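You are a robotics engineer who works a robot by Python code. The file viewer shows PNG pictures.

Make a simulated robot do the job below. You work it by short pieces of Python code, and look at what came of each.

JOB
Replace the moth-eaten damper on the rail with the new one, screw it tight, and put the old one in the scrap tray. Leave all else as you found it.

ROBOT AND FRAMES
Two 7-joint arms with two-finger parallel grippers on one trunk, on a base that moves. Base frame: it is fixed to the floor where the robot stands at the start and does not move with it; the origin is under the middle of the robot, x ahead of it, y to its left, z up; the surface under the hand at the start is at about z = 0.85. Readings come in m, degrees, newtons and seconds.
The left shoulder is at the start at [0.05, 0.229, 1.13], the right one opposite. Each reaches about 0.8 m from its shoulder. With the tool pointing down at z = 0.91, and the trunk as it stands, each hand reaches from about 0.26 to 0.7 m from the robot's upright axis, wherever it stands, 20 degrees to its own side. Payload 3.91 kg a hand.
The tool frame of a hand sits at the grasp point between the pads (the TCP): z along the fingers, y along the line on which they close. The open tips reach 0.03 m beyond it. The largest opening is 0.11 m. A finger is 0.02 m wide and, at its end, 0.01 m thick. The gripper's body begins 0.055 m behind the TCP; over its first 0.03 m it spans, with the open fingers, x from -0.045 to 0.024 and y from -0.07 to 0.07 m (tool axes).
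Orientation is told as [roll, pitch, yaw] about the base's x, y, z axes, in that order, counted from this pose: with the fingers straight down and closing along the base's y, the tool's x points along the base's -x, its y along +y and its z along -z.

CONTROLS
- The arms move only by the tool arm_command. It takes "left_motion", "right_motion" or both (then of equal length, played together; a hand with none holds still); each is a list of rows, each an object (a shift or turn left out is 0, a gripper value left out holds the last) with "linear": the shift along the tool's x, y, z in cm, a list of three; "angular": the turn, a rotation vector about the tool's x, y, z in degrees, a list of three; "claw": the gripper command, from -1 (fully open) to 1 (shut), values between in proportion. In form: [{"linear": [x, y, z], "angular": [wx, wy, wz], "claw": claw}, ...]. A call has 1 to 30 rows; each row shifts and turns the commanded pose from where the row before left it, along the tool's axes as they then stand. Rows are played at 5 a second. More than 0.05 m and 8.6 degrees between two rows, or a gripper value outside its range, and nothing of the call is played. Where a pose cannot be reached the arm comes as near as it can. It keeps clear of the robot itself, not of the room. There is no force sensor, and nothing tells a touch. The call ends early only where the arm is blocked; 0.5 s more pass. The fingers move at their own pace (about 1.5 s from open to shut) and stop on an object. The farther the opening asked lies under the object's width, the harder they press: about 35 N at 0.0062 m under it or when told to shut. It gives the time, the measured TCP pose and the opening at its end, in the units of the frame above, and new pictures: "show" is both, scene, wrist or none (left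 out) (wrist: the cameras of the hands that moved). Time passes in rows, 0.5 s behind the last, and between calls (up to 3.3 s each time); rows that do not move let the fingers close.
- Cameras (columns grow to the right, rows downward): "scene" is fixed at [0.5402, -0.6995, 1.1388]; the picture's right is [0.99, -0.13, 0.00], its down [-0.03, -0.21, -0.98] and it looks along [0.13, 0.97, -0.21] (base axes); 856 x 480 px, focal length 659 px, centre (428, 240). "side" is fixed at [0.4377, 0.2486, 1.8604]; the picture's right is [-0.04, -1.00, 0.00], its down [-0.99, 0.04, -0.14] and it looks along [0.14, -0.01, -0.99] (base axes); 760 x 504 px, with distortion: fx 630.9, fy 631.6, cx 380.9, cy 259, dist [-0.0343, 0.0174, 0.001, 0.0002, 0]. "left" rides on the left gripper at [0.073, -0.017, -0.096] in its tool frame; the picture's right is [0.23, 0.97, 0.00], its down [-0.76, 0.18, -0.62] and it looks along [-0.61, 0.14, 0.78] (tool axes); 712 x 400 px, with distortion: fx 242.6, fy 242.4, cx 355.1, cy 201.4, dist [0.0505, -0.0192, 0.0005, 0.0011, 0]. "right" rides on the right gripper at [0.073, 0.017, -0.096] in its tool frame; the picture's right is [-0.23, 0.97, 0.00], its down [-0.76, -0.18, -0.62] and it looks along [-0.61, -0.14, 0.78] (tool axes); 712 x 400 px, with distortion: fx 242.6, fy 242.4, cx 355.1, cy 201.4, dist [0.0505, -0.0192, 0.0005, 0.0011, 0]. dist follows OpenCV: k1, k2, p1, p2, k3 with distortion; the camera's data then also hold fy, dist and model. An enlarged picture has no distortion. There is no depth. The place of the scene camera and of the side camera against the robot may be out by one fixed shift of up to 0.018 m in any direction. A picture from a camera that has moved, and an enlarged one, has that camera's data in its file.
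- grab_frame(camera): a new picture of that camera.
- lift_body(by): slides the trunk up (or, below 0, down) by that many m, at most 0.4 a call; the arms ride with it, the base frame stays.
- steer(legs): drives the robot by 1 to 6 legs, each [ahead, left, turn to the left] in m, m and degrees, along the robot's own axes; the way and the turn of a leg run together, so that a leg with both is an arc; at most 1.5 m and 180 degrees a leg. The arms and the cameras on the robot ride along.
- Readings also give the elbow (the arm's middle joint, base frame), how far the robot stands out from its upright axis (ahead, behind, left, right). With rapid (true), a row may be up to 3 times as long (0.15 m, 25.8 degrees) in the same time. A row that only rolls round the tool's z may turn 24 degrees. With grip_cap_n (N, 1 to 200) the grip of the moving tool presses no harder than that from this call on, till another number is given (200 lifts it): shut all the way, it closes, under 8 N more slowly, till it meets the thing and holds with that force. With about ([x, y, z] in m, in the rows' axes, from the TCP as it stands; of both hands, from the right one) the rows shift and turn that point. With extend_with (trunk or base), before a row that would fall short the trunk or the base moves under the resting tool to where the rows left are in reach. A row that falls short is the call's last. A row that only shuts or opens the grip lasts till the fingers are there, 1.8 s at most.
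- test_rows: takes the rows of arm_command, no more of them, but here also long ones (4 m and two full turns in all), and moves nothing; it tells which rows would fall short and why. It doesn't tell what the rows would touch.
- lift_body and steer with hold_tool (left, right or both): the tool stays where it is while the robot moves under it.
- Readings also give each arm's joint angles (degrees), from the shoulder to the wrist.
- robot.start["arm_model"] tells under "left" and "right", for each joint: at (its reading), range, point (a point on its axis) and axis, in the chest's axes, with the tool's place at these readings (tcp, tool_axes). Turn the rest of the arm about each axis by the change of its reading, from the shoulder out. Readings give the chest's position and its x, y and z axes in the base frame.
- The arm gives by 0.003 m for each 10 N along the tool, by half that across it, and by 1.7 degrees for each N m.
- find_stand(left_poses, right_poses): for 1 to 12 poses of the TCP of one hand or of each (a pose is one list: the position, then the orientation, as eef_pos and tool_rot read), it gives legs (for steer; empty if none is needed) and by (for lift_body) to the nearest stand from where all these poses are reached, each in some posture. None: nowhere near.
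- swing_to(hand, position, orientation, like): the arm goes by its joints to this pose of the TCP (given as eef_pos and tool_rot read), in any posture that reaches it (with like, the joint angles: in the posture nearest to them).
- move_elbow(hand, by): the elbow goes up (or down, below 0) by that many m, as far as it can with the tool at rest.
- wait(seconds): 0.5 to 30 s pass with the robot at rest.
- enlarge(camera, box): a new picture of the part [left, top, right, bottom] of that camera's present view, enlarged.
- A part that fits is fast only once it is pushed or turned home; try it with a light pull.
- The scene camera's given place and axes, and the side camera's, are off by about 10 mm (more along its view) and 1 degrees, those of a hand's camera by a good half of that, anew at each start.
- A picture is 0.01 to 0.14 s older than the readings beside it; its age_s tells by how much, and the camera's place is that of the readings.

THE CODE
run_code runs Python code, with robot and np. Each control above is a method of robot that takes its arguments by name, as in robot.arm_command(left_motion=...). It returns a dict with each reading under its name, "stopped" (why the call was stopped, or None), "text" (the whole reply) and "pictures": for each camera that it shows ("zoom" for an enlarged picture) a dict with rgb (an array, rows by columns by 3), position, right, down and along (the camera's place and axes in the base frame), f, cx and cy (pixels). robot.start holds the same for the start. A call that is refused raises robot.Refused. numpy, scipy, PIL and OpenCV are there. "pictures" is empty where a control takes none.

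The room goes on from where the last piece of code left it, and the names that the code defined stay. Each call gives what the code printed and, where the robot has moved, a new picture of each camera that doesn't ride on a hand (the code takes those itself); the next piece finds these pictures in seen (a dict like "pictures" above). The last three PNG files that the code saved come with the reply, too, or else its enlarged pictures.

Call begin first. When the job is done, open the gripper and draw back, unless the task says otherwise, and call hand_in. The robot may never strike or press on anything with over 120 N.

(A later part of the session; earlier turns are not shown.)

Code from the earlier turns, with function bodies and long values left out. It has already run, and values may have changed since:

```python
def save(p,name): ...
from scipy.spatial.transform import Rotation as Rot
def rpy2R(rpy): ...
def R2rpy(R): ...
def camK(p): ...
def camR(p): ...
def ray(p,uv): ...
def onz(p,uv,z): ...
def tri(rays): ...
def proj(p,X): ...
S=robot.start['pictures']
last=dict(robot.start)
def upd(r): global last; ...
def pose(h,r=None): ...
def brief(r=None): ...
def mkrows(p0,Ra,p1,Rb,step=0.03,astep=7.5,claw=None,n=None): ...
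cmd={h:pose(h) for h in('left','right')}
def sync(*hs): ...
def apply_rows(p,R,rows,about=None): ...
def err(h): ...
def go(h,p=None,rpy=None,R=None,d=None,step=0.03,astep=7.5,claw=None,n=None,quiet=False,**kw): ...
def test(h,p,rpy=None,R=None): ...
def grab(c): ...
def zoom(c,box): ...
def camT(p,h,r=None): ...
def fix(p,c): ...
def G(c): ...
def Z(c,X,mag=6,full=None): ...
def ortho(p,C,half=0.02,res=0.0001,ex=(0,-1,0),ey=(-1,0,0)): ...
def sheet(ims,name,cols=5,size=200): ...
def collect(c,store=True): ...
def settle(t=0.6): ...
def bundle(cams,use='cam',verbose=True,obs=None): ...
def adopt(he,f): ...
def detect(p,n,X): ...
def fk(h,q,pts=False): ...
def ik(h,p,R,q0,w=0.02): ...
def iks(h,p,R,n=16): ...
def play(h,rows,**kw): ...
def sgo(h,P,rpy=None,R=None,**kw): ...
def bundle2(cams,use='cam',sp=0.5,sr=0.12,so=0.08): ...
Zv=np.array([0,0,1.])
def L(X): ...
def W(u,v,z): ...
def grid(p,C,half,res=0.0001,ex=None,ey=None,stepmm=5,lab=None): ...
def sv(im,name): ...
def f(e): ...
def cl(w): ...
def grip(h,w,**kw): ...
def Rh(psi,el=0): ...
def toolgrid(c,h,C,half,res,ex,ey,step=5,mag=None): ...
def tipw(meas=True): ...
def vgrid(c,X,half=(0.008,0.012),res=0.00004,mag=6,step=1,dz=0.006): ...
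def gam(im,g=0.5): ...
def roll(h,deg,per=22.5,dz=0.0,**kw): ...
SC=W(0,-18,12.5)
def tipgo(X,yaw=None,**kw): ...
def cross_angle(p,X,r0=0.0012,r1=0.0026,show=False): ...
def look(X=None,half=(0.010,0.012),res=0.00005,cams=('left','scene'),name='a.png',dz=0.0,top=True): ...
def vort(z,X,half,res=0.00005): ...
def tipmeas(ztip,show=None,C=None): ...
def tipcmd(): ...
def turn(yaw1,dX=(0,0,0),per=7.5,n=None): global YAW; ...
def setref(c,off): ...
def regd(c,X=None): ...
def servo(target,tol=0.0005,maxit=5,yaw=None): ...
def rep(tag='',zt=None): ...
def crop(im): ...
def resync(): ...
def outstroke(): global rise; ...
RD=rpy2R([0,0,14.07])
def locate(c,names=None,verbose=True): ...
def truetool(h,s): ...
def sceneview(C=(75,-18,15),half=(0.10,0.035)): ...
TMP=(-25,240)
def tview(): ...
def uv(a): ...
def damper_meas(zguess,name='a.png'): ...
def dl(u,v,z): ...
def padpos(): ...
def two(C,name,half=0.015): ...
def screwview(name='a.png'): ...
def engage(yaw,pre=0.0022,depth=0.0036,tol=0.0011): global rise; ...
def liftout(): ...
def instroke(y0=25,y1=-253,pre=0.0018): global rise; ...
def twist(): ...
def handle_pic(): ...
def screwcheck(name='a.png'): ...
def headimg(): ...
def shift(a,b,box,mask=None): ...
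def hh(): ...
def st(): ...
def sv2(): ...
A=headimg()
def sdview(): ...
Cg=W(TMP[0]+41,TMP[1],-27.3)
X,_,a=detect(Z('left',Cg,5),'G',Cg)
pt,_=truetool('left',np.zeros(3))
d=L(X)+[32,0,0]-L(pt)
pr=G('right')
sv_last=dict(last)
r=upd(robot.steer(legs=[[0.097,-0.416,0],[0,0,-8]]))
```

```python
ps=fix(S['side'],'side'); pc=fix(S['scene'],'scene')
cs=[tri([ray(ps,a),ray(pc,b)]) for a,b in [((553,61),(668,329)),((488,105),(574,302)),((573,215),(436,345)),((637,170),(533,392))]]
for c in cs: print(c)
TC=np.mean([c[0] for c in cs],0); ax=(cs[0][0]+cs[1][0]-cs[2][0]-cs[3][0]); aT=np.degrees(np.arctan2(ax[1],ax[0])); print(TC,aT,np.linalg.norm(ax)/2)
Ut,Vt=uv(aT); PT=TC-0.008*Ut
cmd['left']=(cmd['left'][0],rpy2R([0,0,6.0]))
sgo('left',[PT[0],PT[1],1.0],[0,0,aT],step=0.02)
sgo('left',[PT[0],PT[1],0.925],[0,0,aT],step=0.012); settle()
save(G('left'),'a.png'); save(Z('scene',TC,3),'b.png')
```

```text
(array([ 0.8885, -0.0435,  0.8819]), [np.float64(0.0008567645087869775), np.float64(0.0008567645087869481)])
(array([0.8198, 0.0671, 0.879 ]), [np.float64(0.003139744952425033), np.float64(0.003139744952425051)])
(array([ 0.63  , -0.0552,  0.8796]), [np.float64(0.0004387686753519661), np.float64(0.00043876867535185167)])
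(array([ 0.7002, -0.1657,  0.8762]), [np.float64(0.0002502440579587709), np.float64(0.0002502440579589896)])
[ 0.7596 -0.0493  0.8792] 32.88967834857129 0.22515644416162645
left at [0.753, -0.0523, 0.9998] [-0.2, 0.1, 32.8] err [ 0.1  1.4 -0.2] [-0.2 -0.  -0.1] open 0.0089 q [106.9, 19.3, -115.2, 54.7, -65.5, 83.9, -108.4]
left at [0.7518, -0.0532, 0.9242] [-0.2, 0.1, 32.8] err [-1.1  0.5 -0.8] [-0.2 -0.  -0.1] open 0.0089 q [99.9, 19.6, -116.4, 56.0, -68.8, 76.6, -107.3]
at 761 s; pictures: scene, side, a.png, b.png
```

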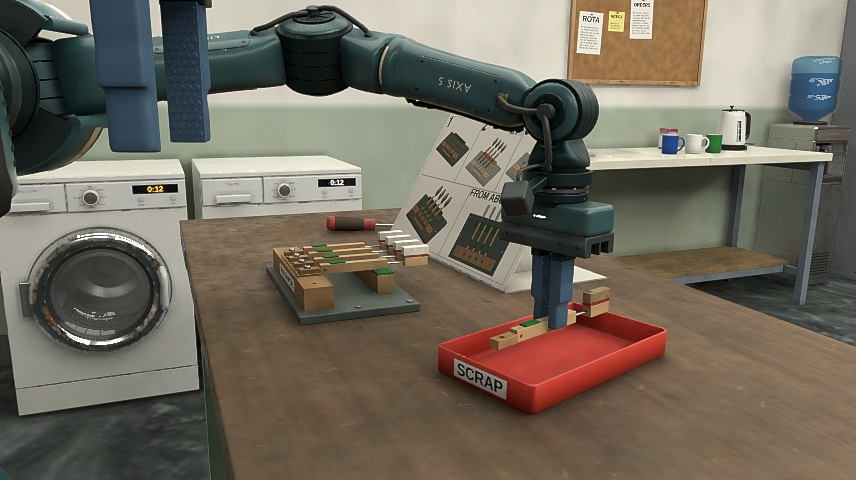

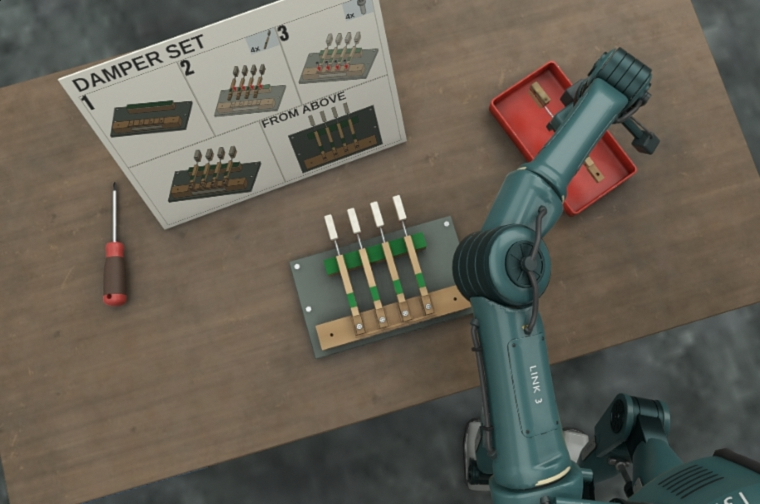

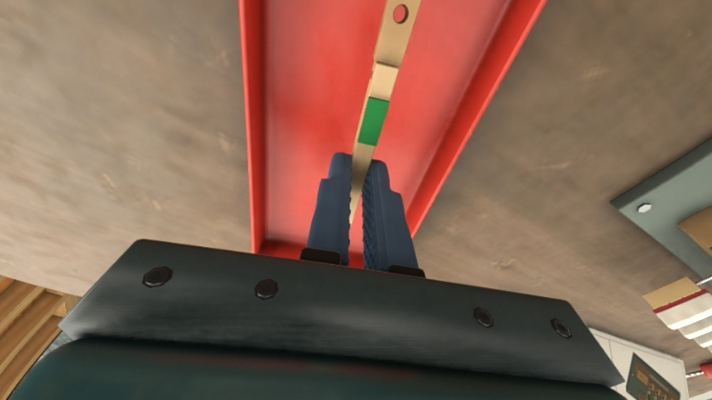

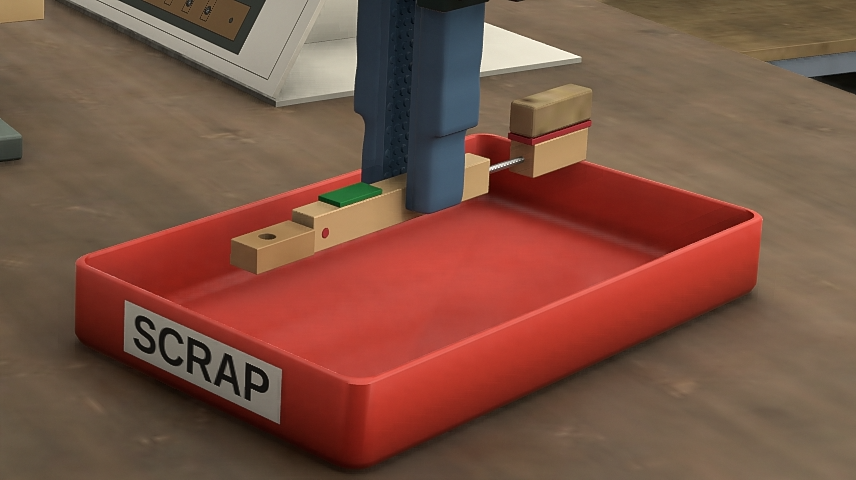

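```python
def trview():
    C=np.array([TC[0],TC[1],0.865]); return gam(grid(Z('scene',C,5),C,(0.11,0.03),0.0002,Ut,-Zv,10),0.8)
go('left',[PT[0],PT[1],0.891],step=0.005); settle(); i0=trview()
go('left',d=[0,0,-0.003],n=4); settle(); i1=trview()
sv(np.vstack([i0,i1]),'a.png'); save(Z('scene',TC,4),'b.png')
```

```text
left at [0.7523, -0.0533, 0.8905] [-0.2, 0.0, 32.8] err [-0.6  0.4 -0.5] [-0.2 -0.1 -0.1] open 0.0089 q [97.7, 18.6, -119.3, 54.9, -67.7, 72.7, -107.9]
left at [0.7539, -0.053, 0.8885] [-0.3, 0.0, 32.8] err [1.  0.7 0.5] [-0.3 -0.2 -0.1] open 0.0089 q [97.4, 18.5, -119.3, 54.7, -67.8, 72.5, -108.0]
at 764 s; pictures: scene, side, a.png, b.png
```

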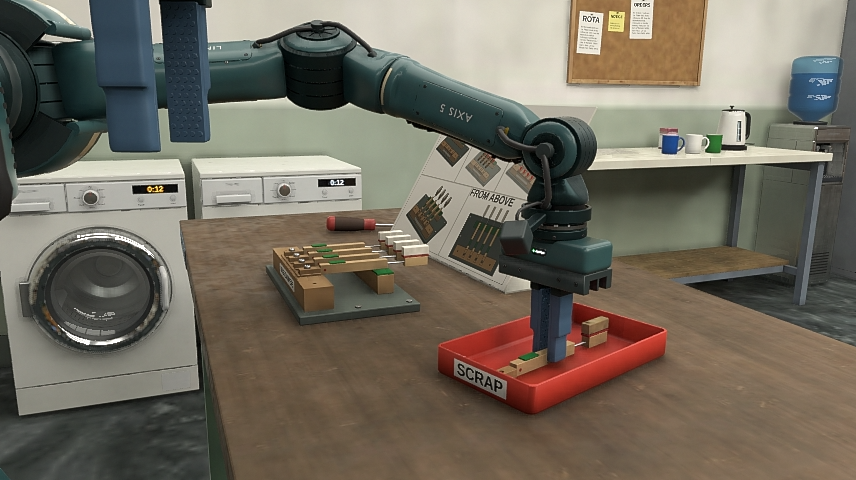

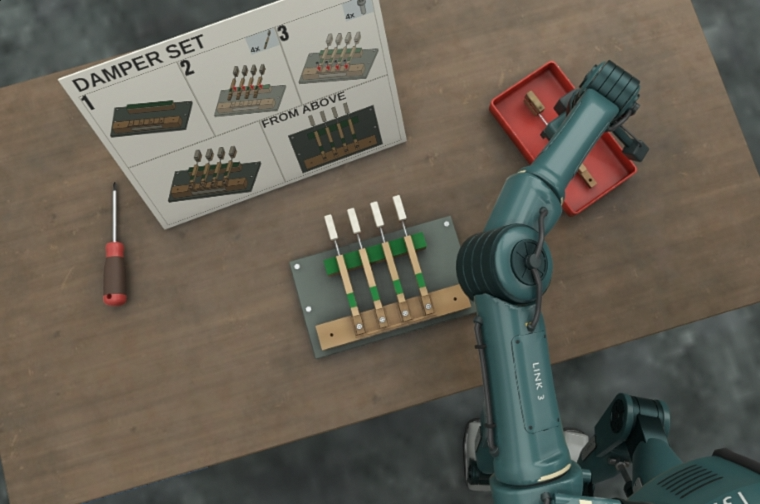

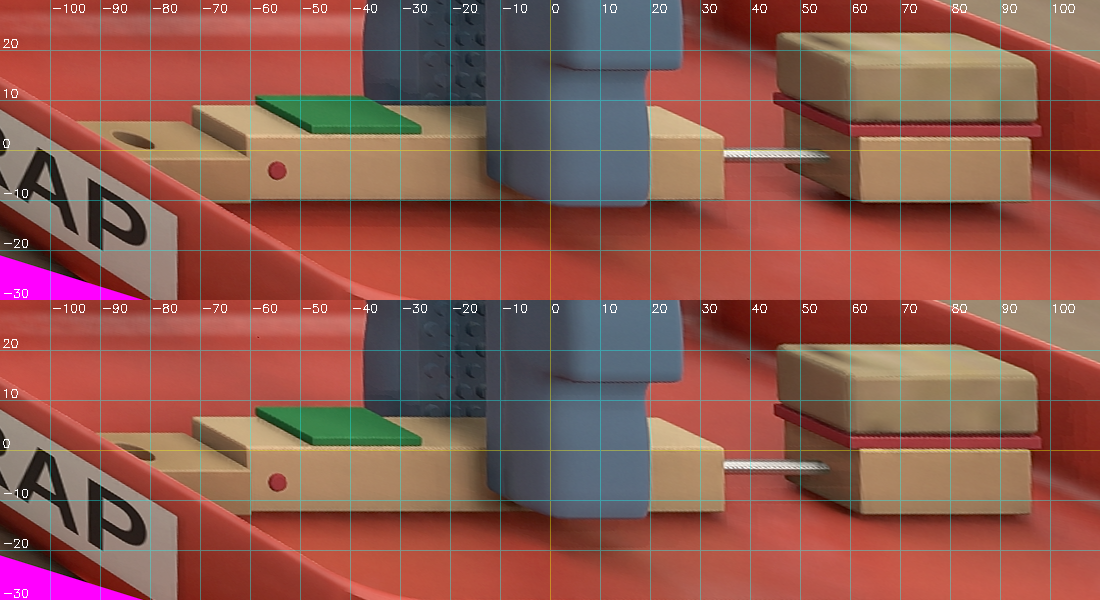

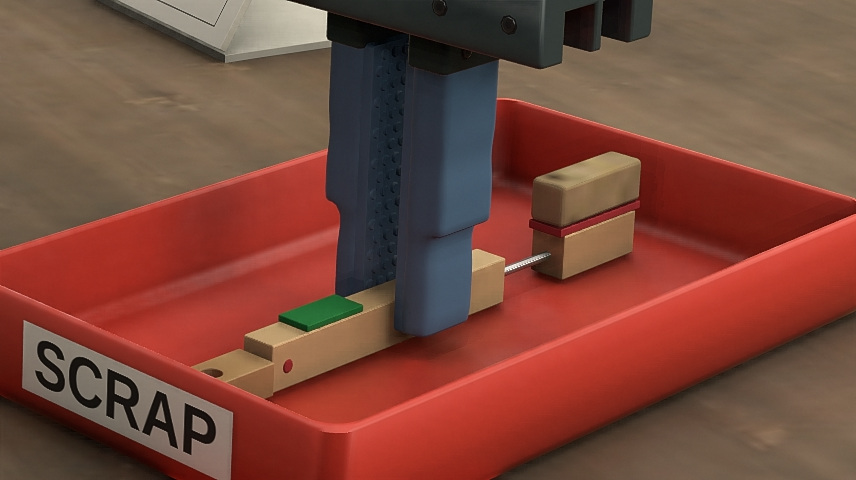

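```python
go('left',d=[0,0,-0.002],n=4); settle(); i0=trview()
grip('left',0.03); settle(); i1=trview()
go('left',d=[0,0,0.05],step=0.008); go('left',d=[-0.02,0,0.07],step=0.02); settle(); i2=trview()
sv(np.vstack([i0,i1,i2]),'a.png')
```

```text
left at [0.7529, -0.054, 0.8881] [-0.3, 0.0, 32.8] err [-0.  -0.3  2.1] [-0.3 -0.2 -0.1] open 0.0089 q [97.2, 18.3, -119.2, 54.2, -67.8, 72.6, -108.2]
left opening 0.0301
left at [0.7534, -0.0539, 0.9347] [-0.3, 0.0, 32.8] err [ 0.5 -0.2 -1.3] [-0.3 -0.2 -0.1] open 0.0301 q [101.7, 19.2, -117.6, 55.7, -67.0, 77.1, -107.7]
left at [0.731, -0.055, 1.0069] [-0.3, 0.0, 32.8] err [-1.9 -1.3  0.9] [-0.3 -0.2 -0.1] open 0.0301 q [109.6, 22.5, -115.3, 63.0, -65.8, 83.2, -103.9]
at 771 s; pictures: scene, side, a.png
```

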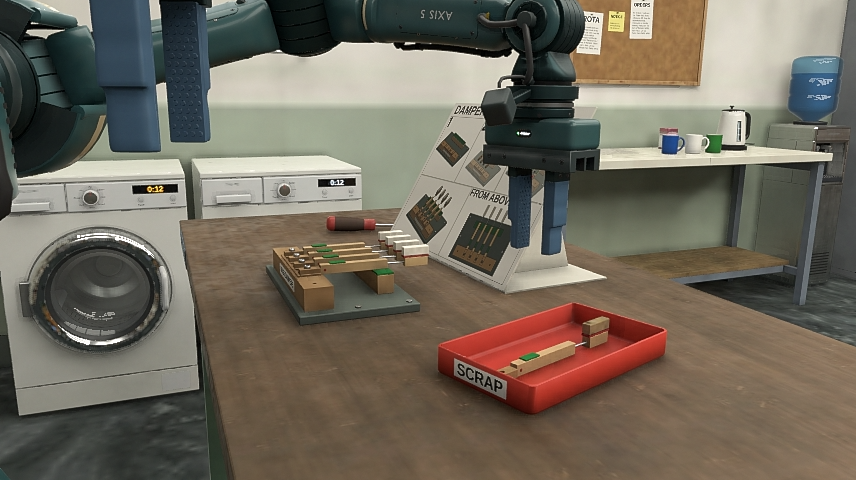

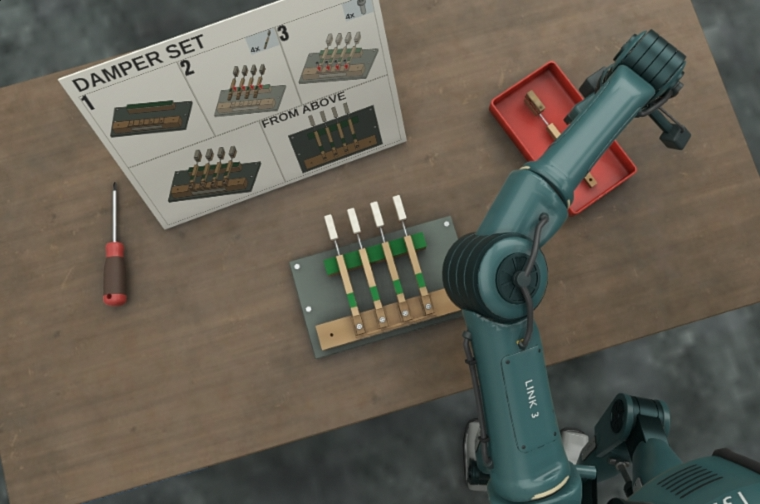

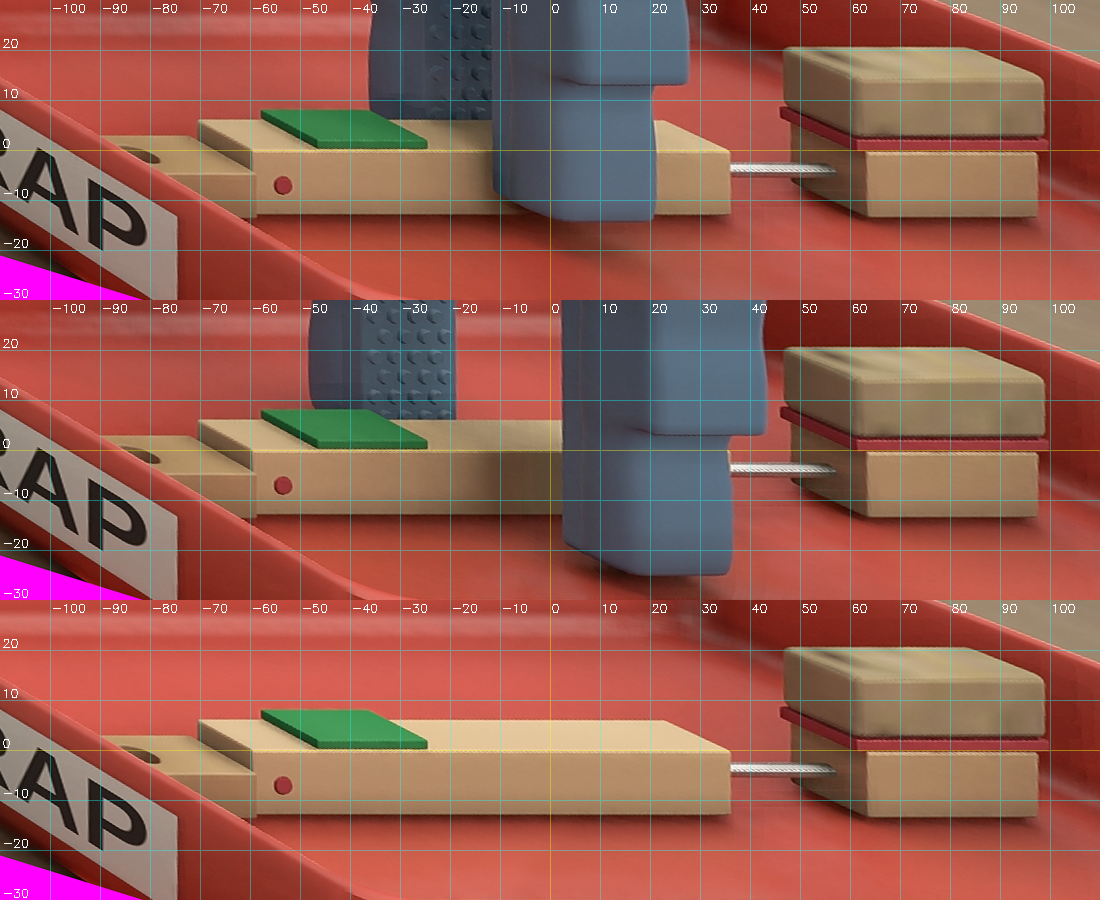

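```python
sgo('left',[0.53,0.04,1.10],[0,0,0],step=0.025)
grip('left',0.11,grip_cap_n=200); grip('right',0.11)
r=upd(robot.steer(legs=[[-0.16,0.0,0]])); sync(); settle(3); brief()
p=grab('side'); d=np.clip(3*np.abs(p['rgb'].astype(int)-S['side']['rgb']),0,255).astype('uint8'); sv(d,'a.png')
save(zoom('side',[280,180,490,370]),'b.png')
save(zoom('scene',[255,200,445,335]),'c.png')
A1=headimg(); print('cross',cross_angle(Z('side',SC),SC)[0],'head height change',shift(A,A1,(268,365,180,420)))
```

```text
left at [0.5313, 0.0413, 1.0973] [0.1, 0.2, 0.0] err [ 1.3  1.3 -2.7] [ 0.1  0.2 -0. ] open 0.0301 q [133.0, 56.1, -110.9, 115.6, -62.5, 94.5, -115.6]
left opening 0.11
right opening 0.1096
t 780.8 stopped None base [-0.0312, -0.1181, -8.2] chest [-0.032, -0.1191, 1.1324]
  left [0.371, 0.0635, 1.0991] [0.2, 0.2, 0.1] open 0.11 q [133.0, 56.1, -110.9, 115.5, -62.5, 94.6, -115.6]
  right [0.2844, -0.3051, 1.1306] [0.0, -0.4, -8.3] open 0.1096 q [132.5, 41.4, -101.1, 116.0, -54.4, 92.5, -107.7]
cross 51.48397177229615 head height change (np.float64(-0.013083781467852948), np.float64(0.9060453899200803))
at 781 s; pictures: scene, side, a.png, b.png, c.png
```

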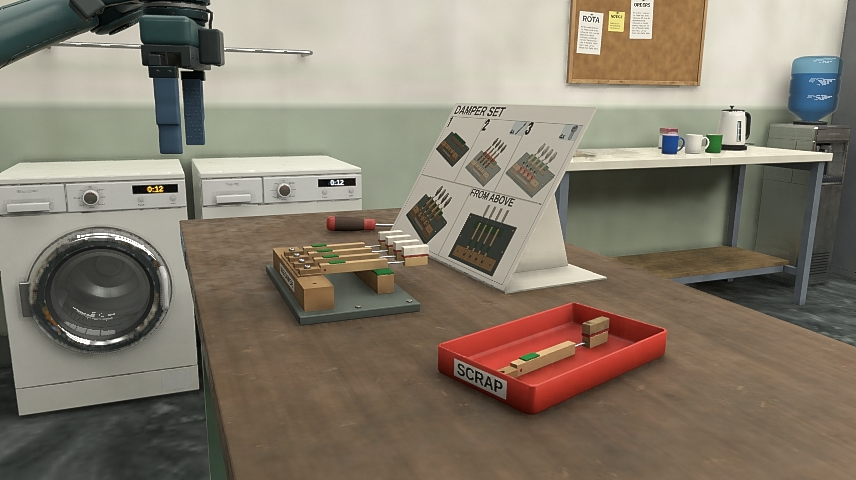

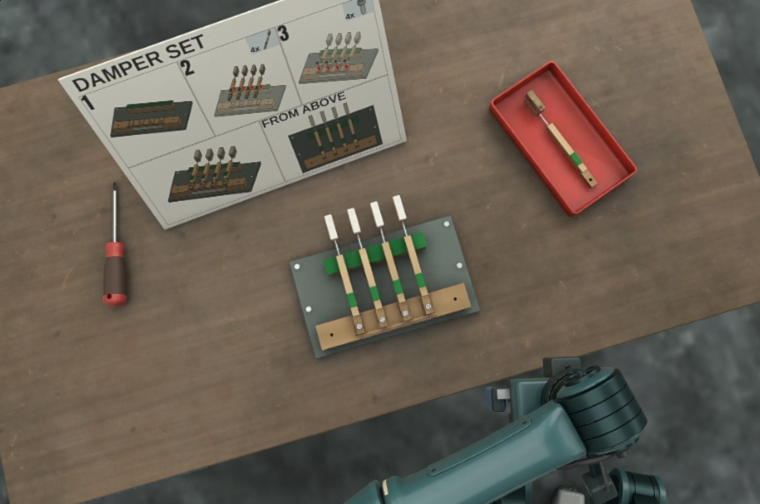

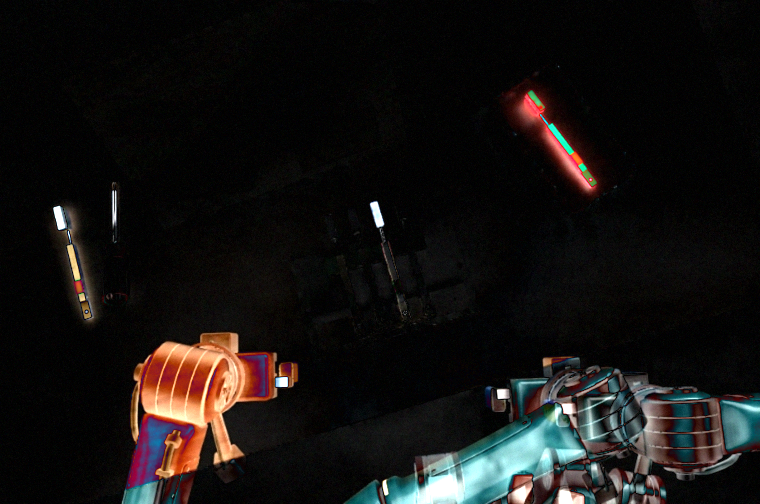

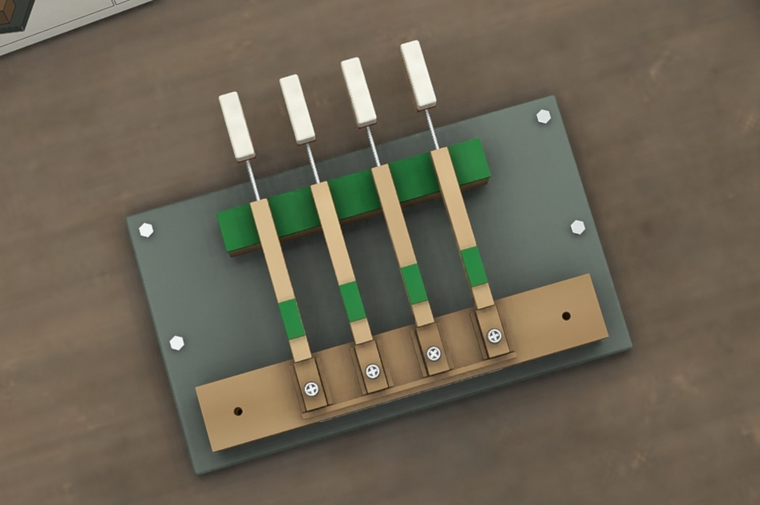

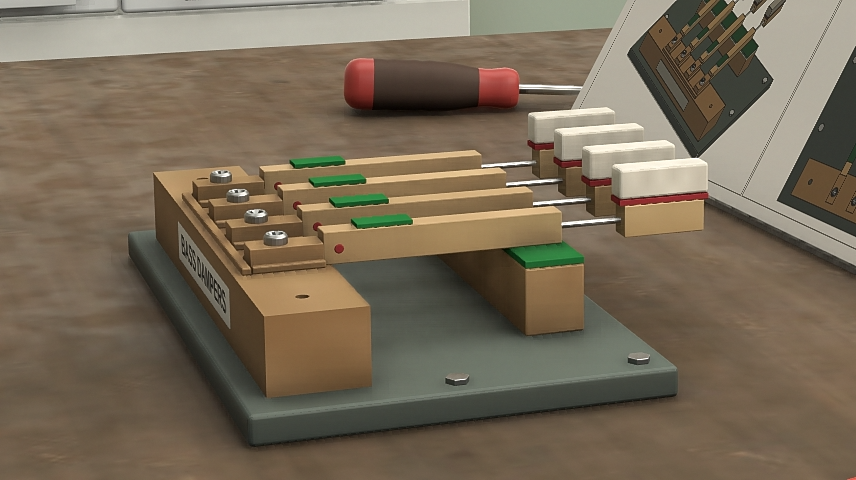

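Request:
hand_in()

```text
Handed in.
```

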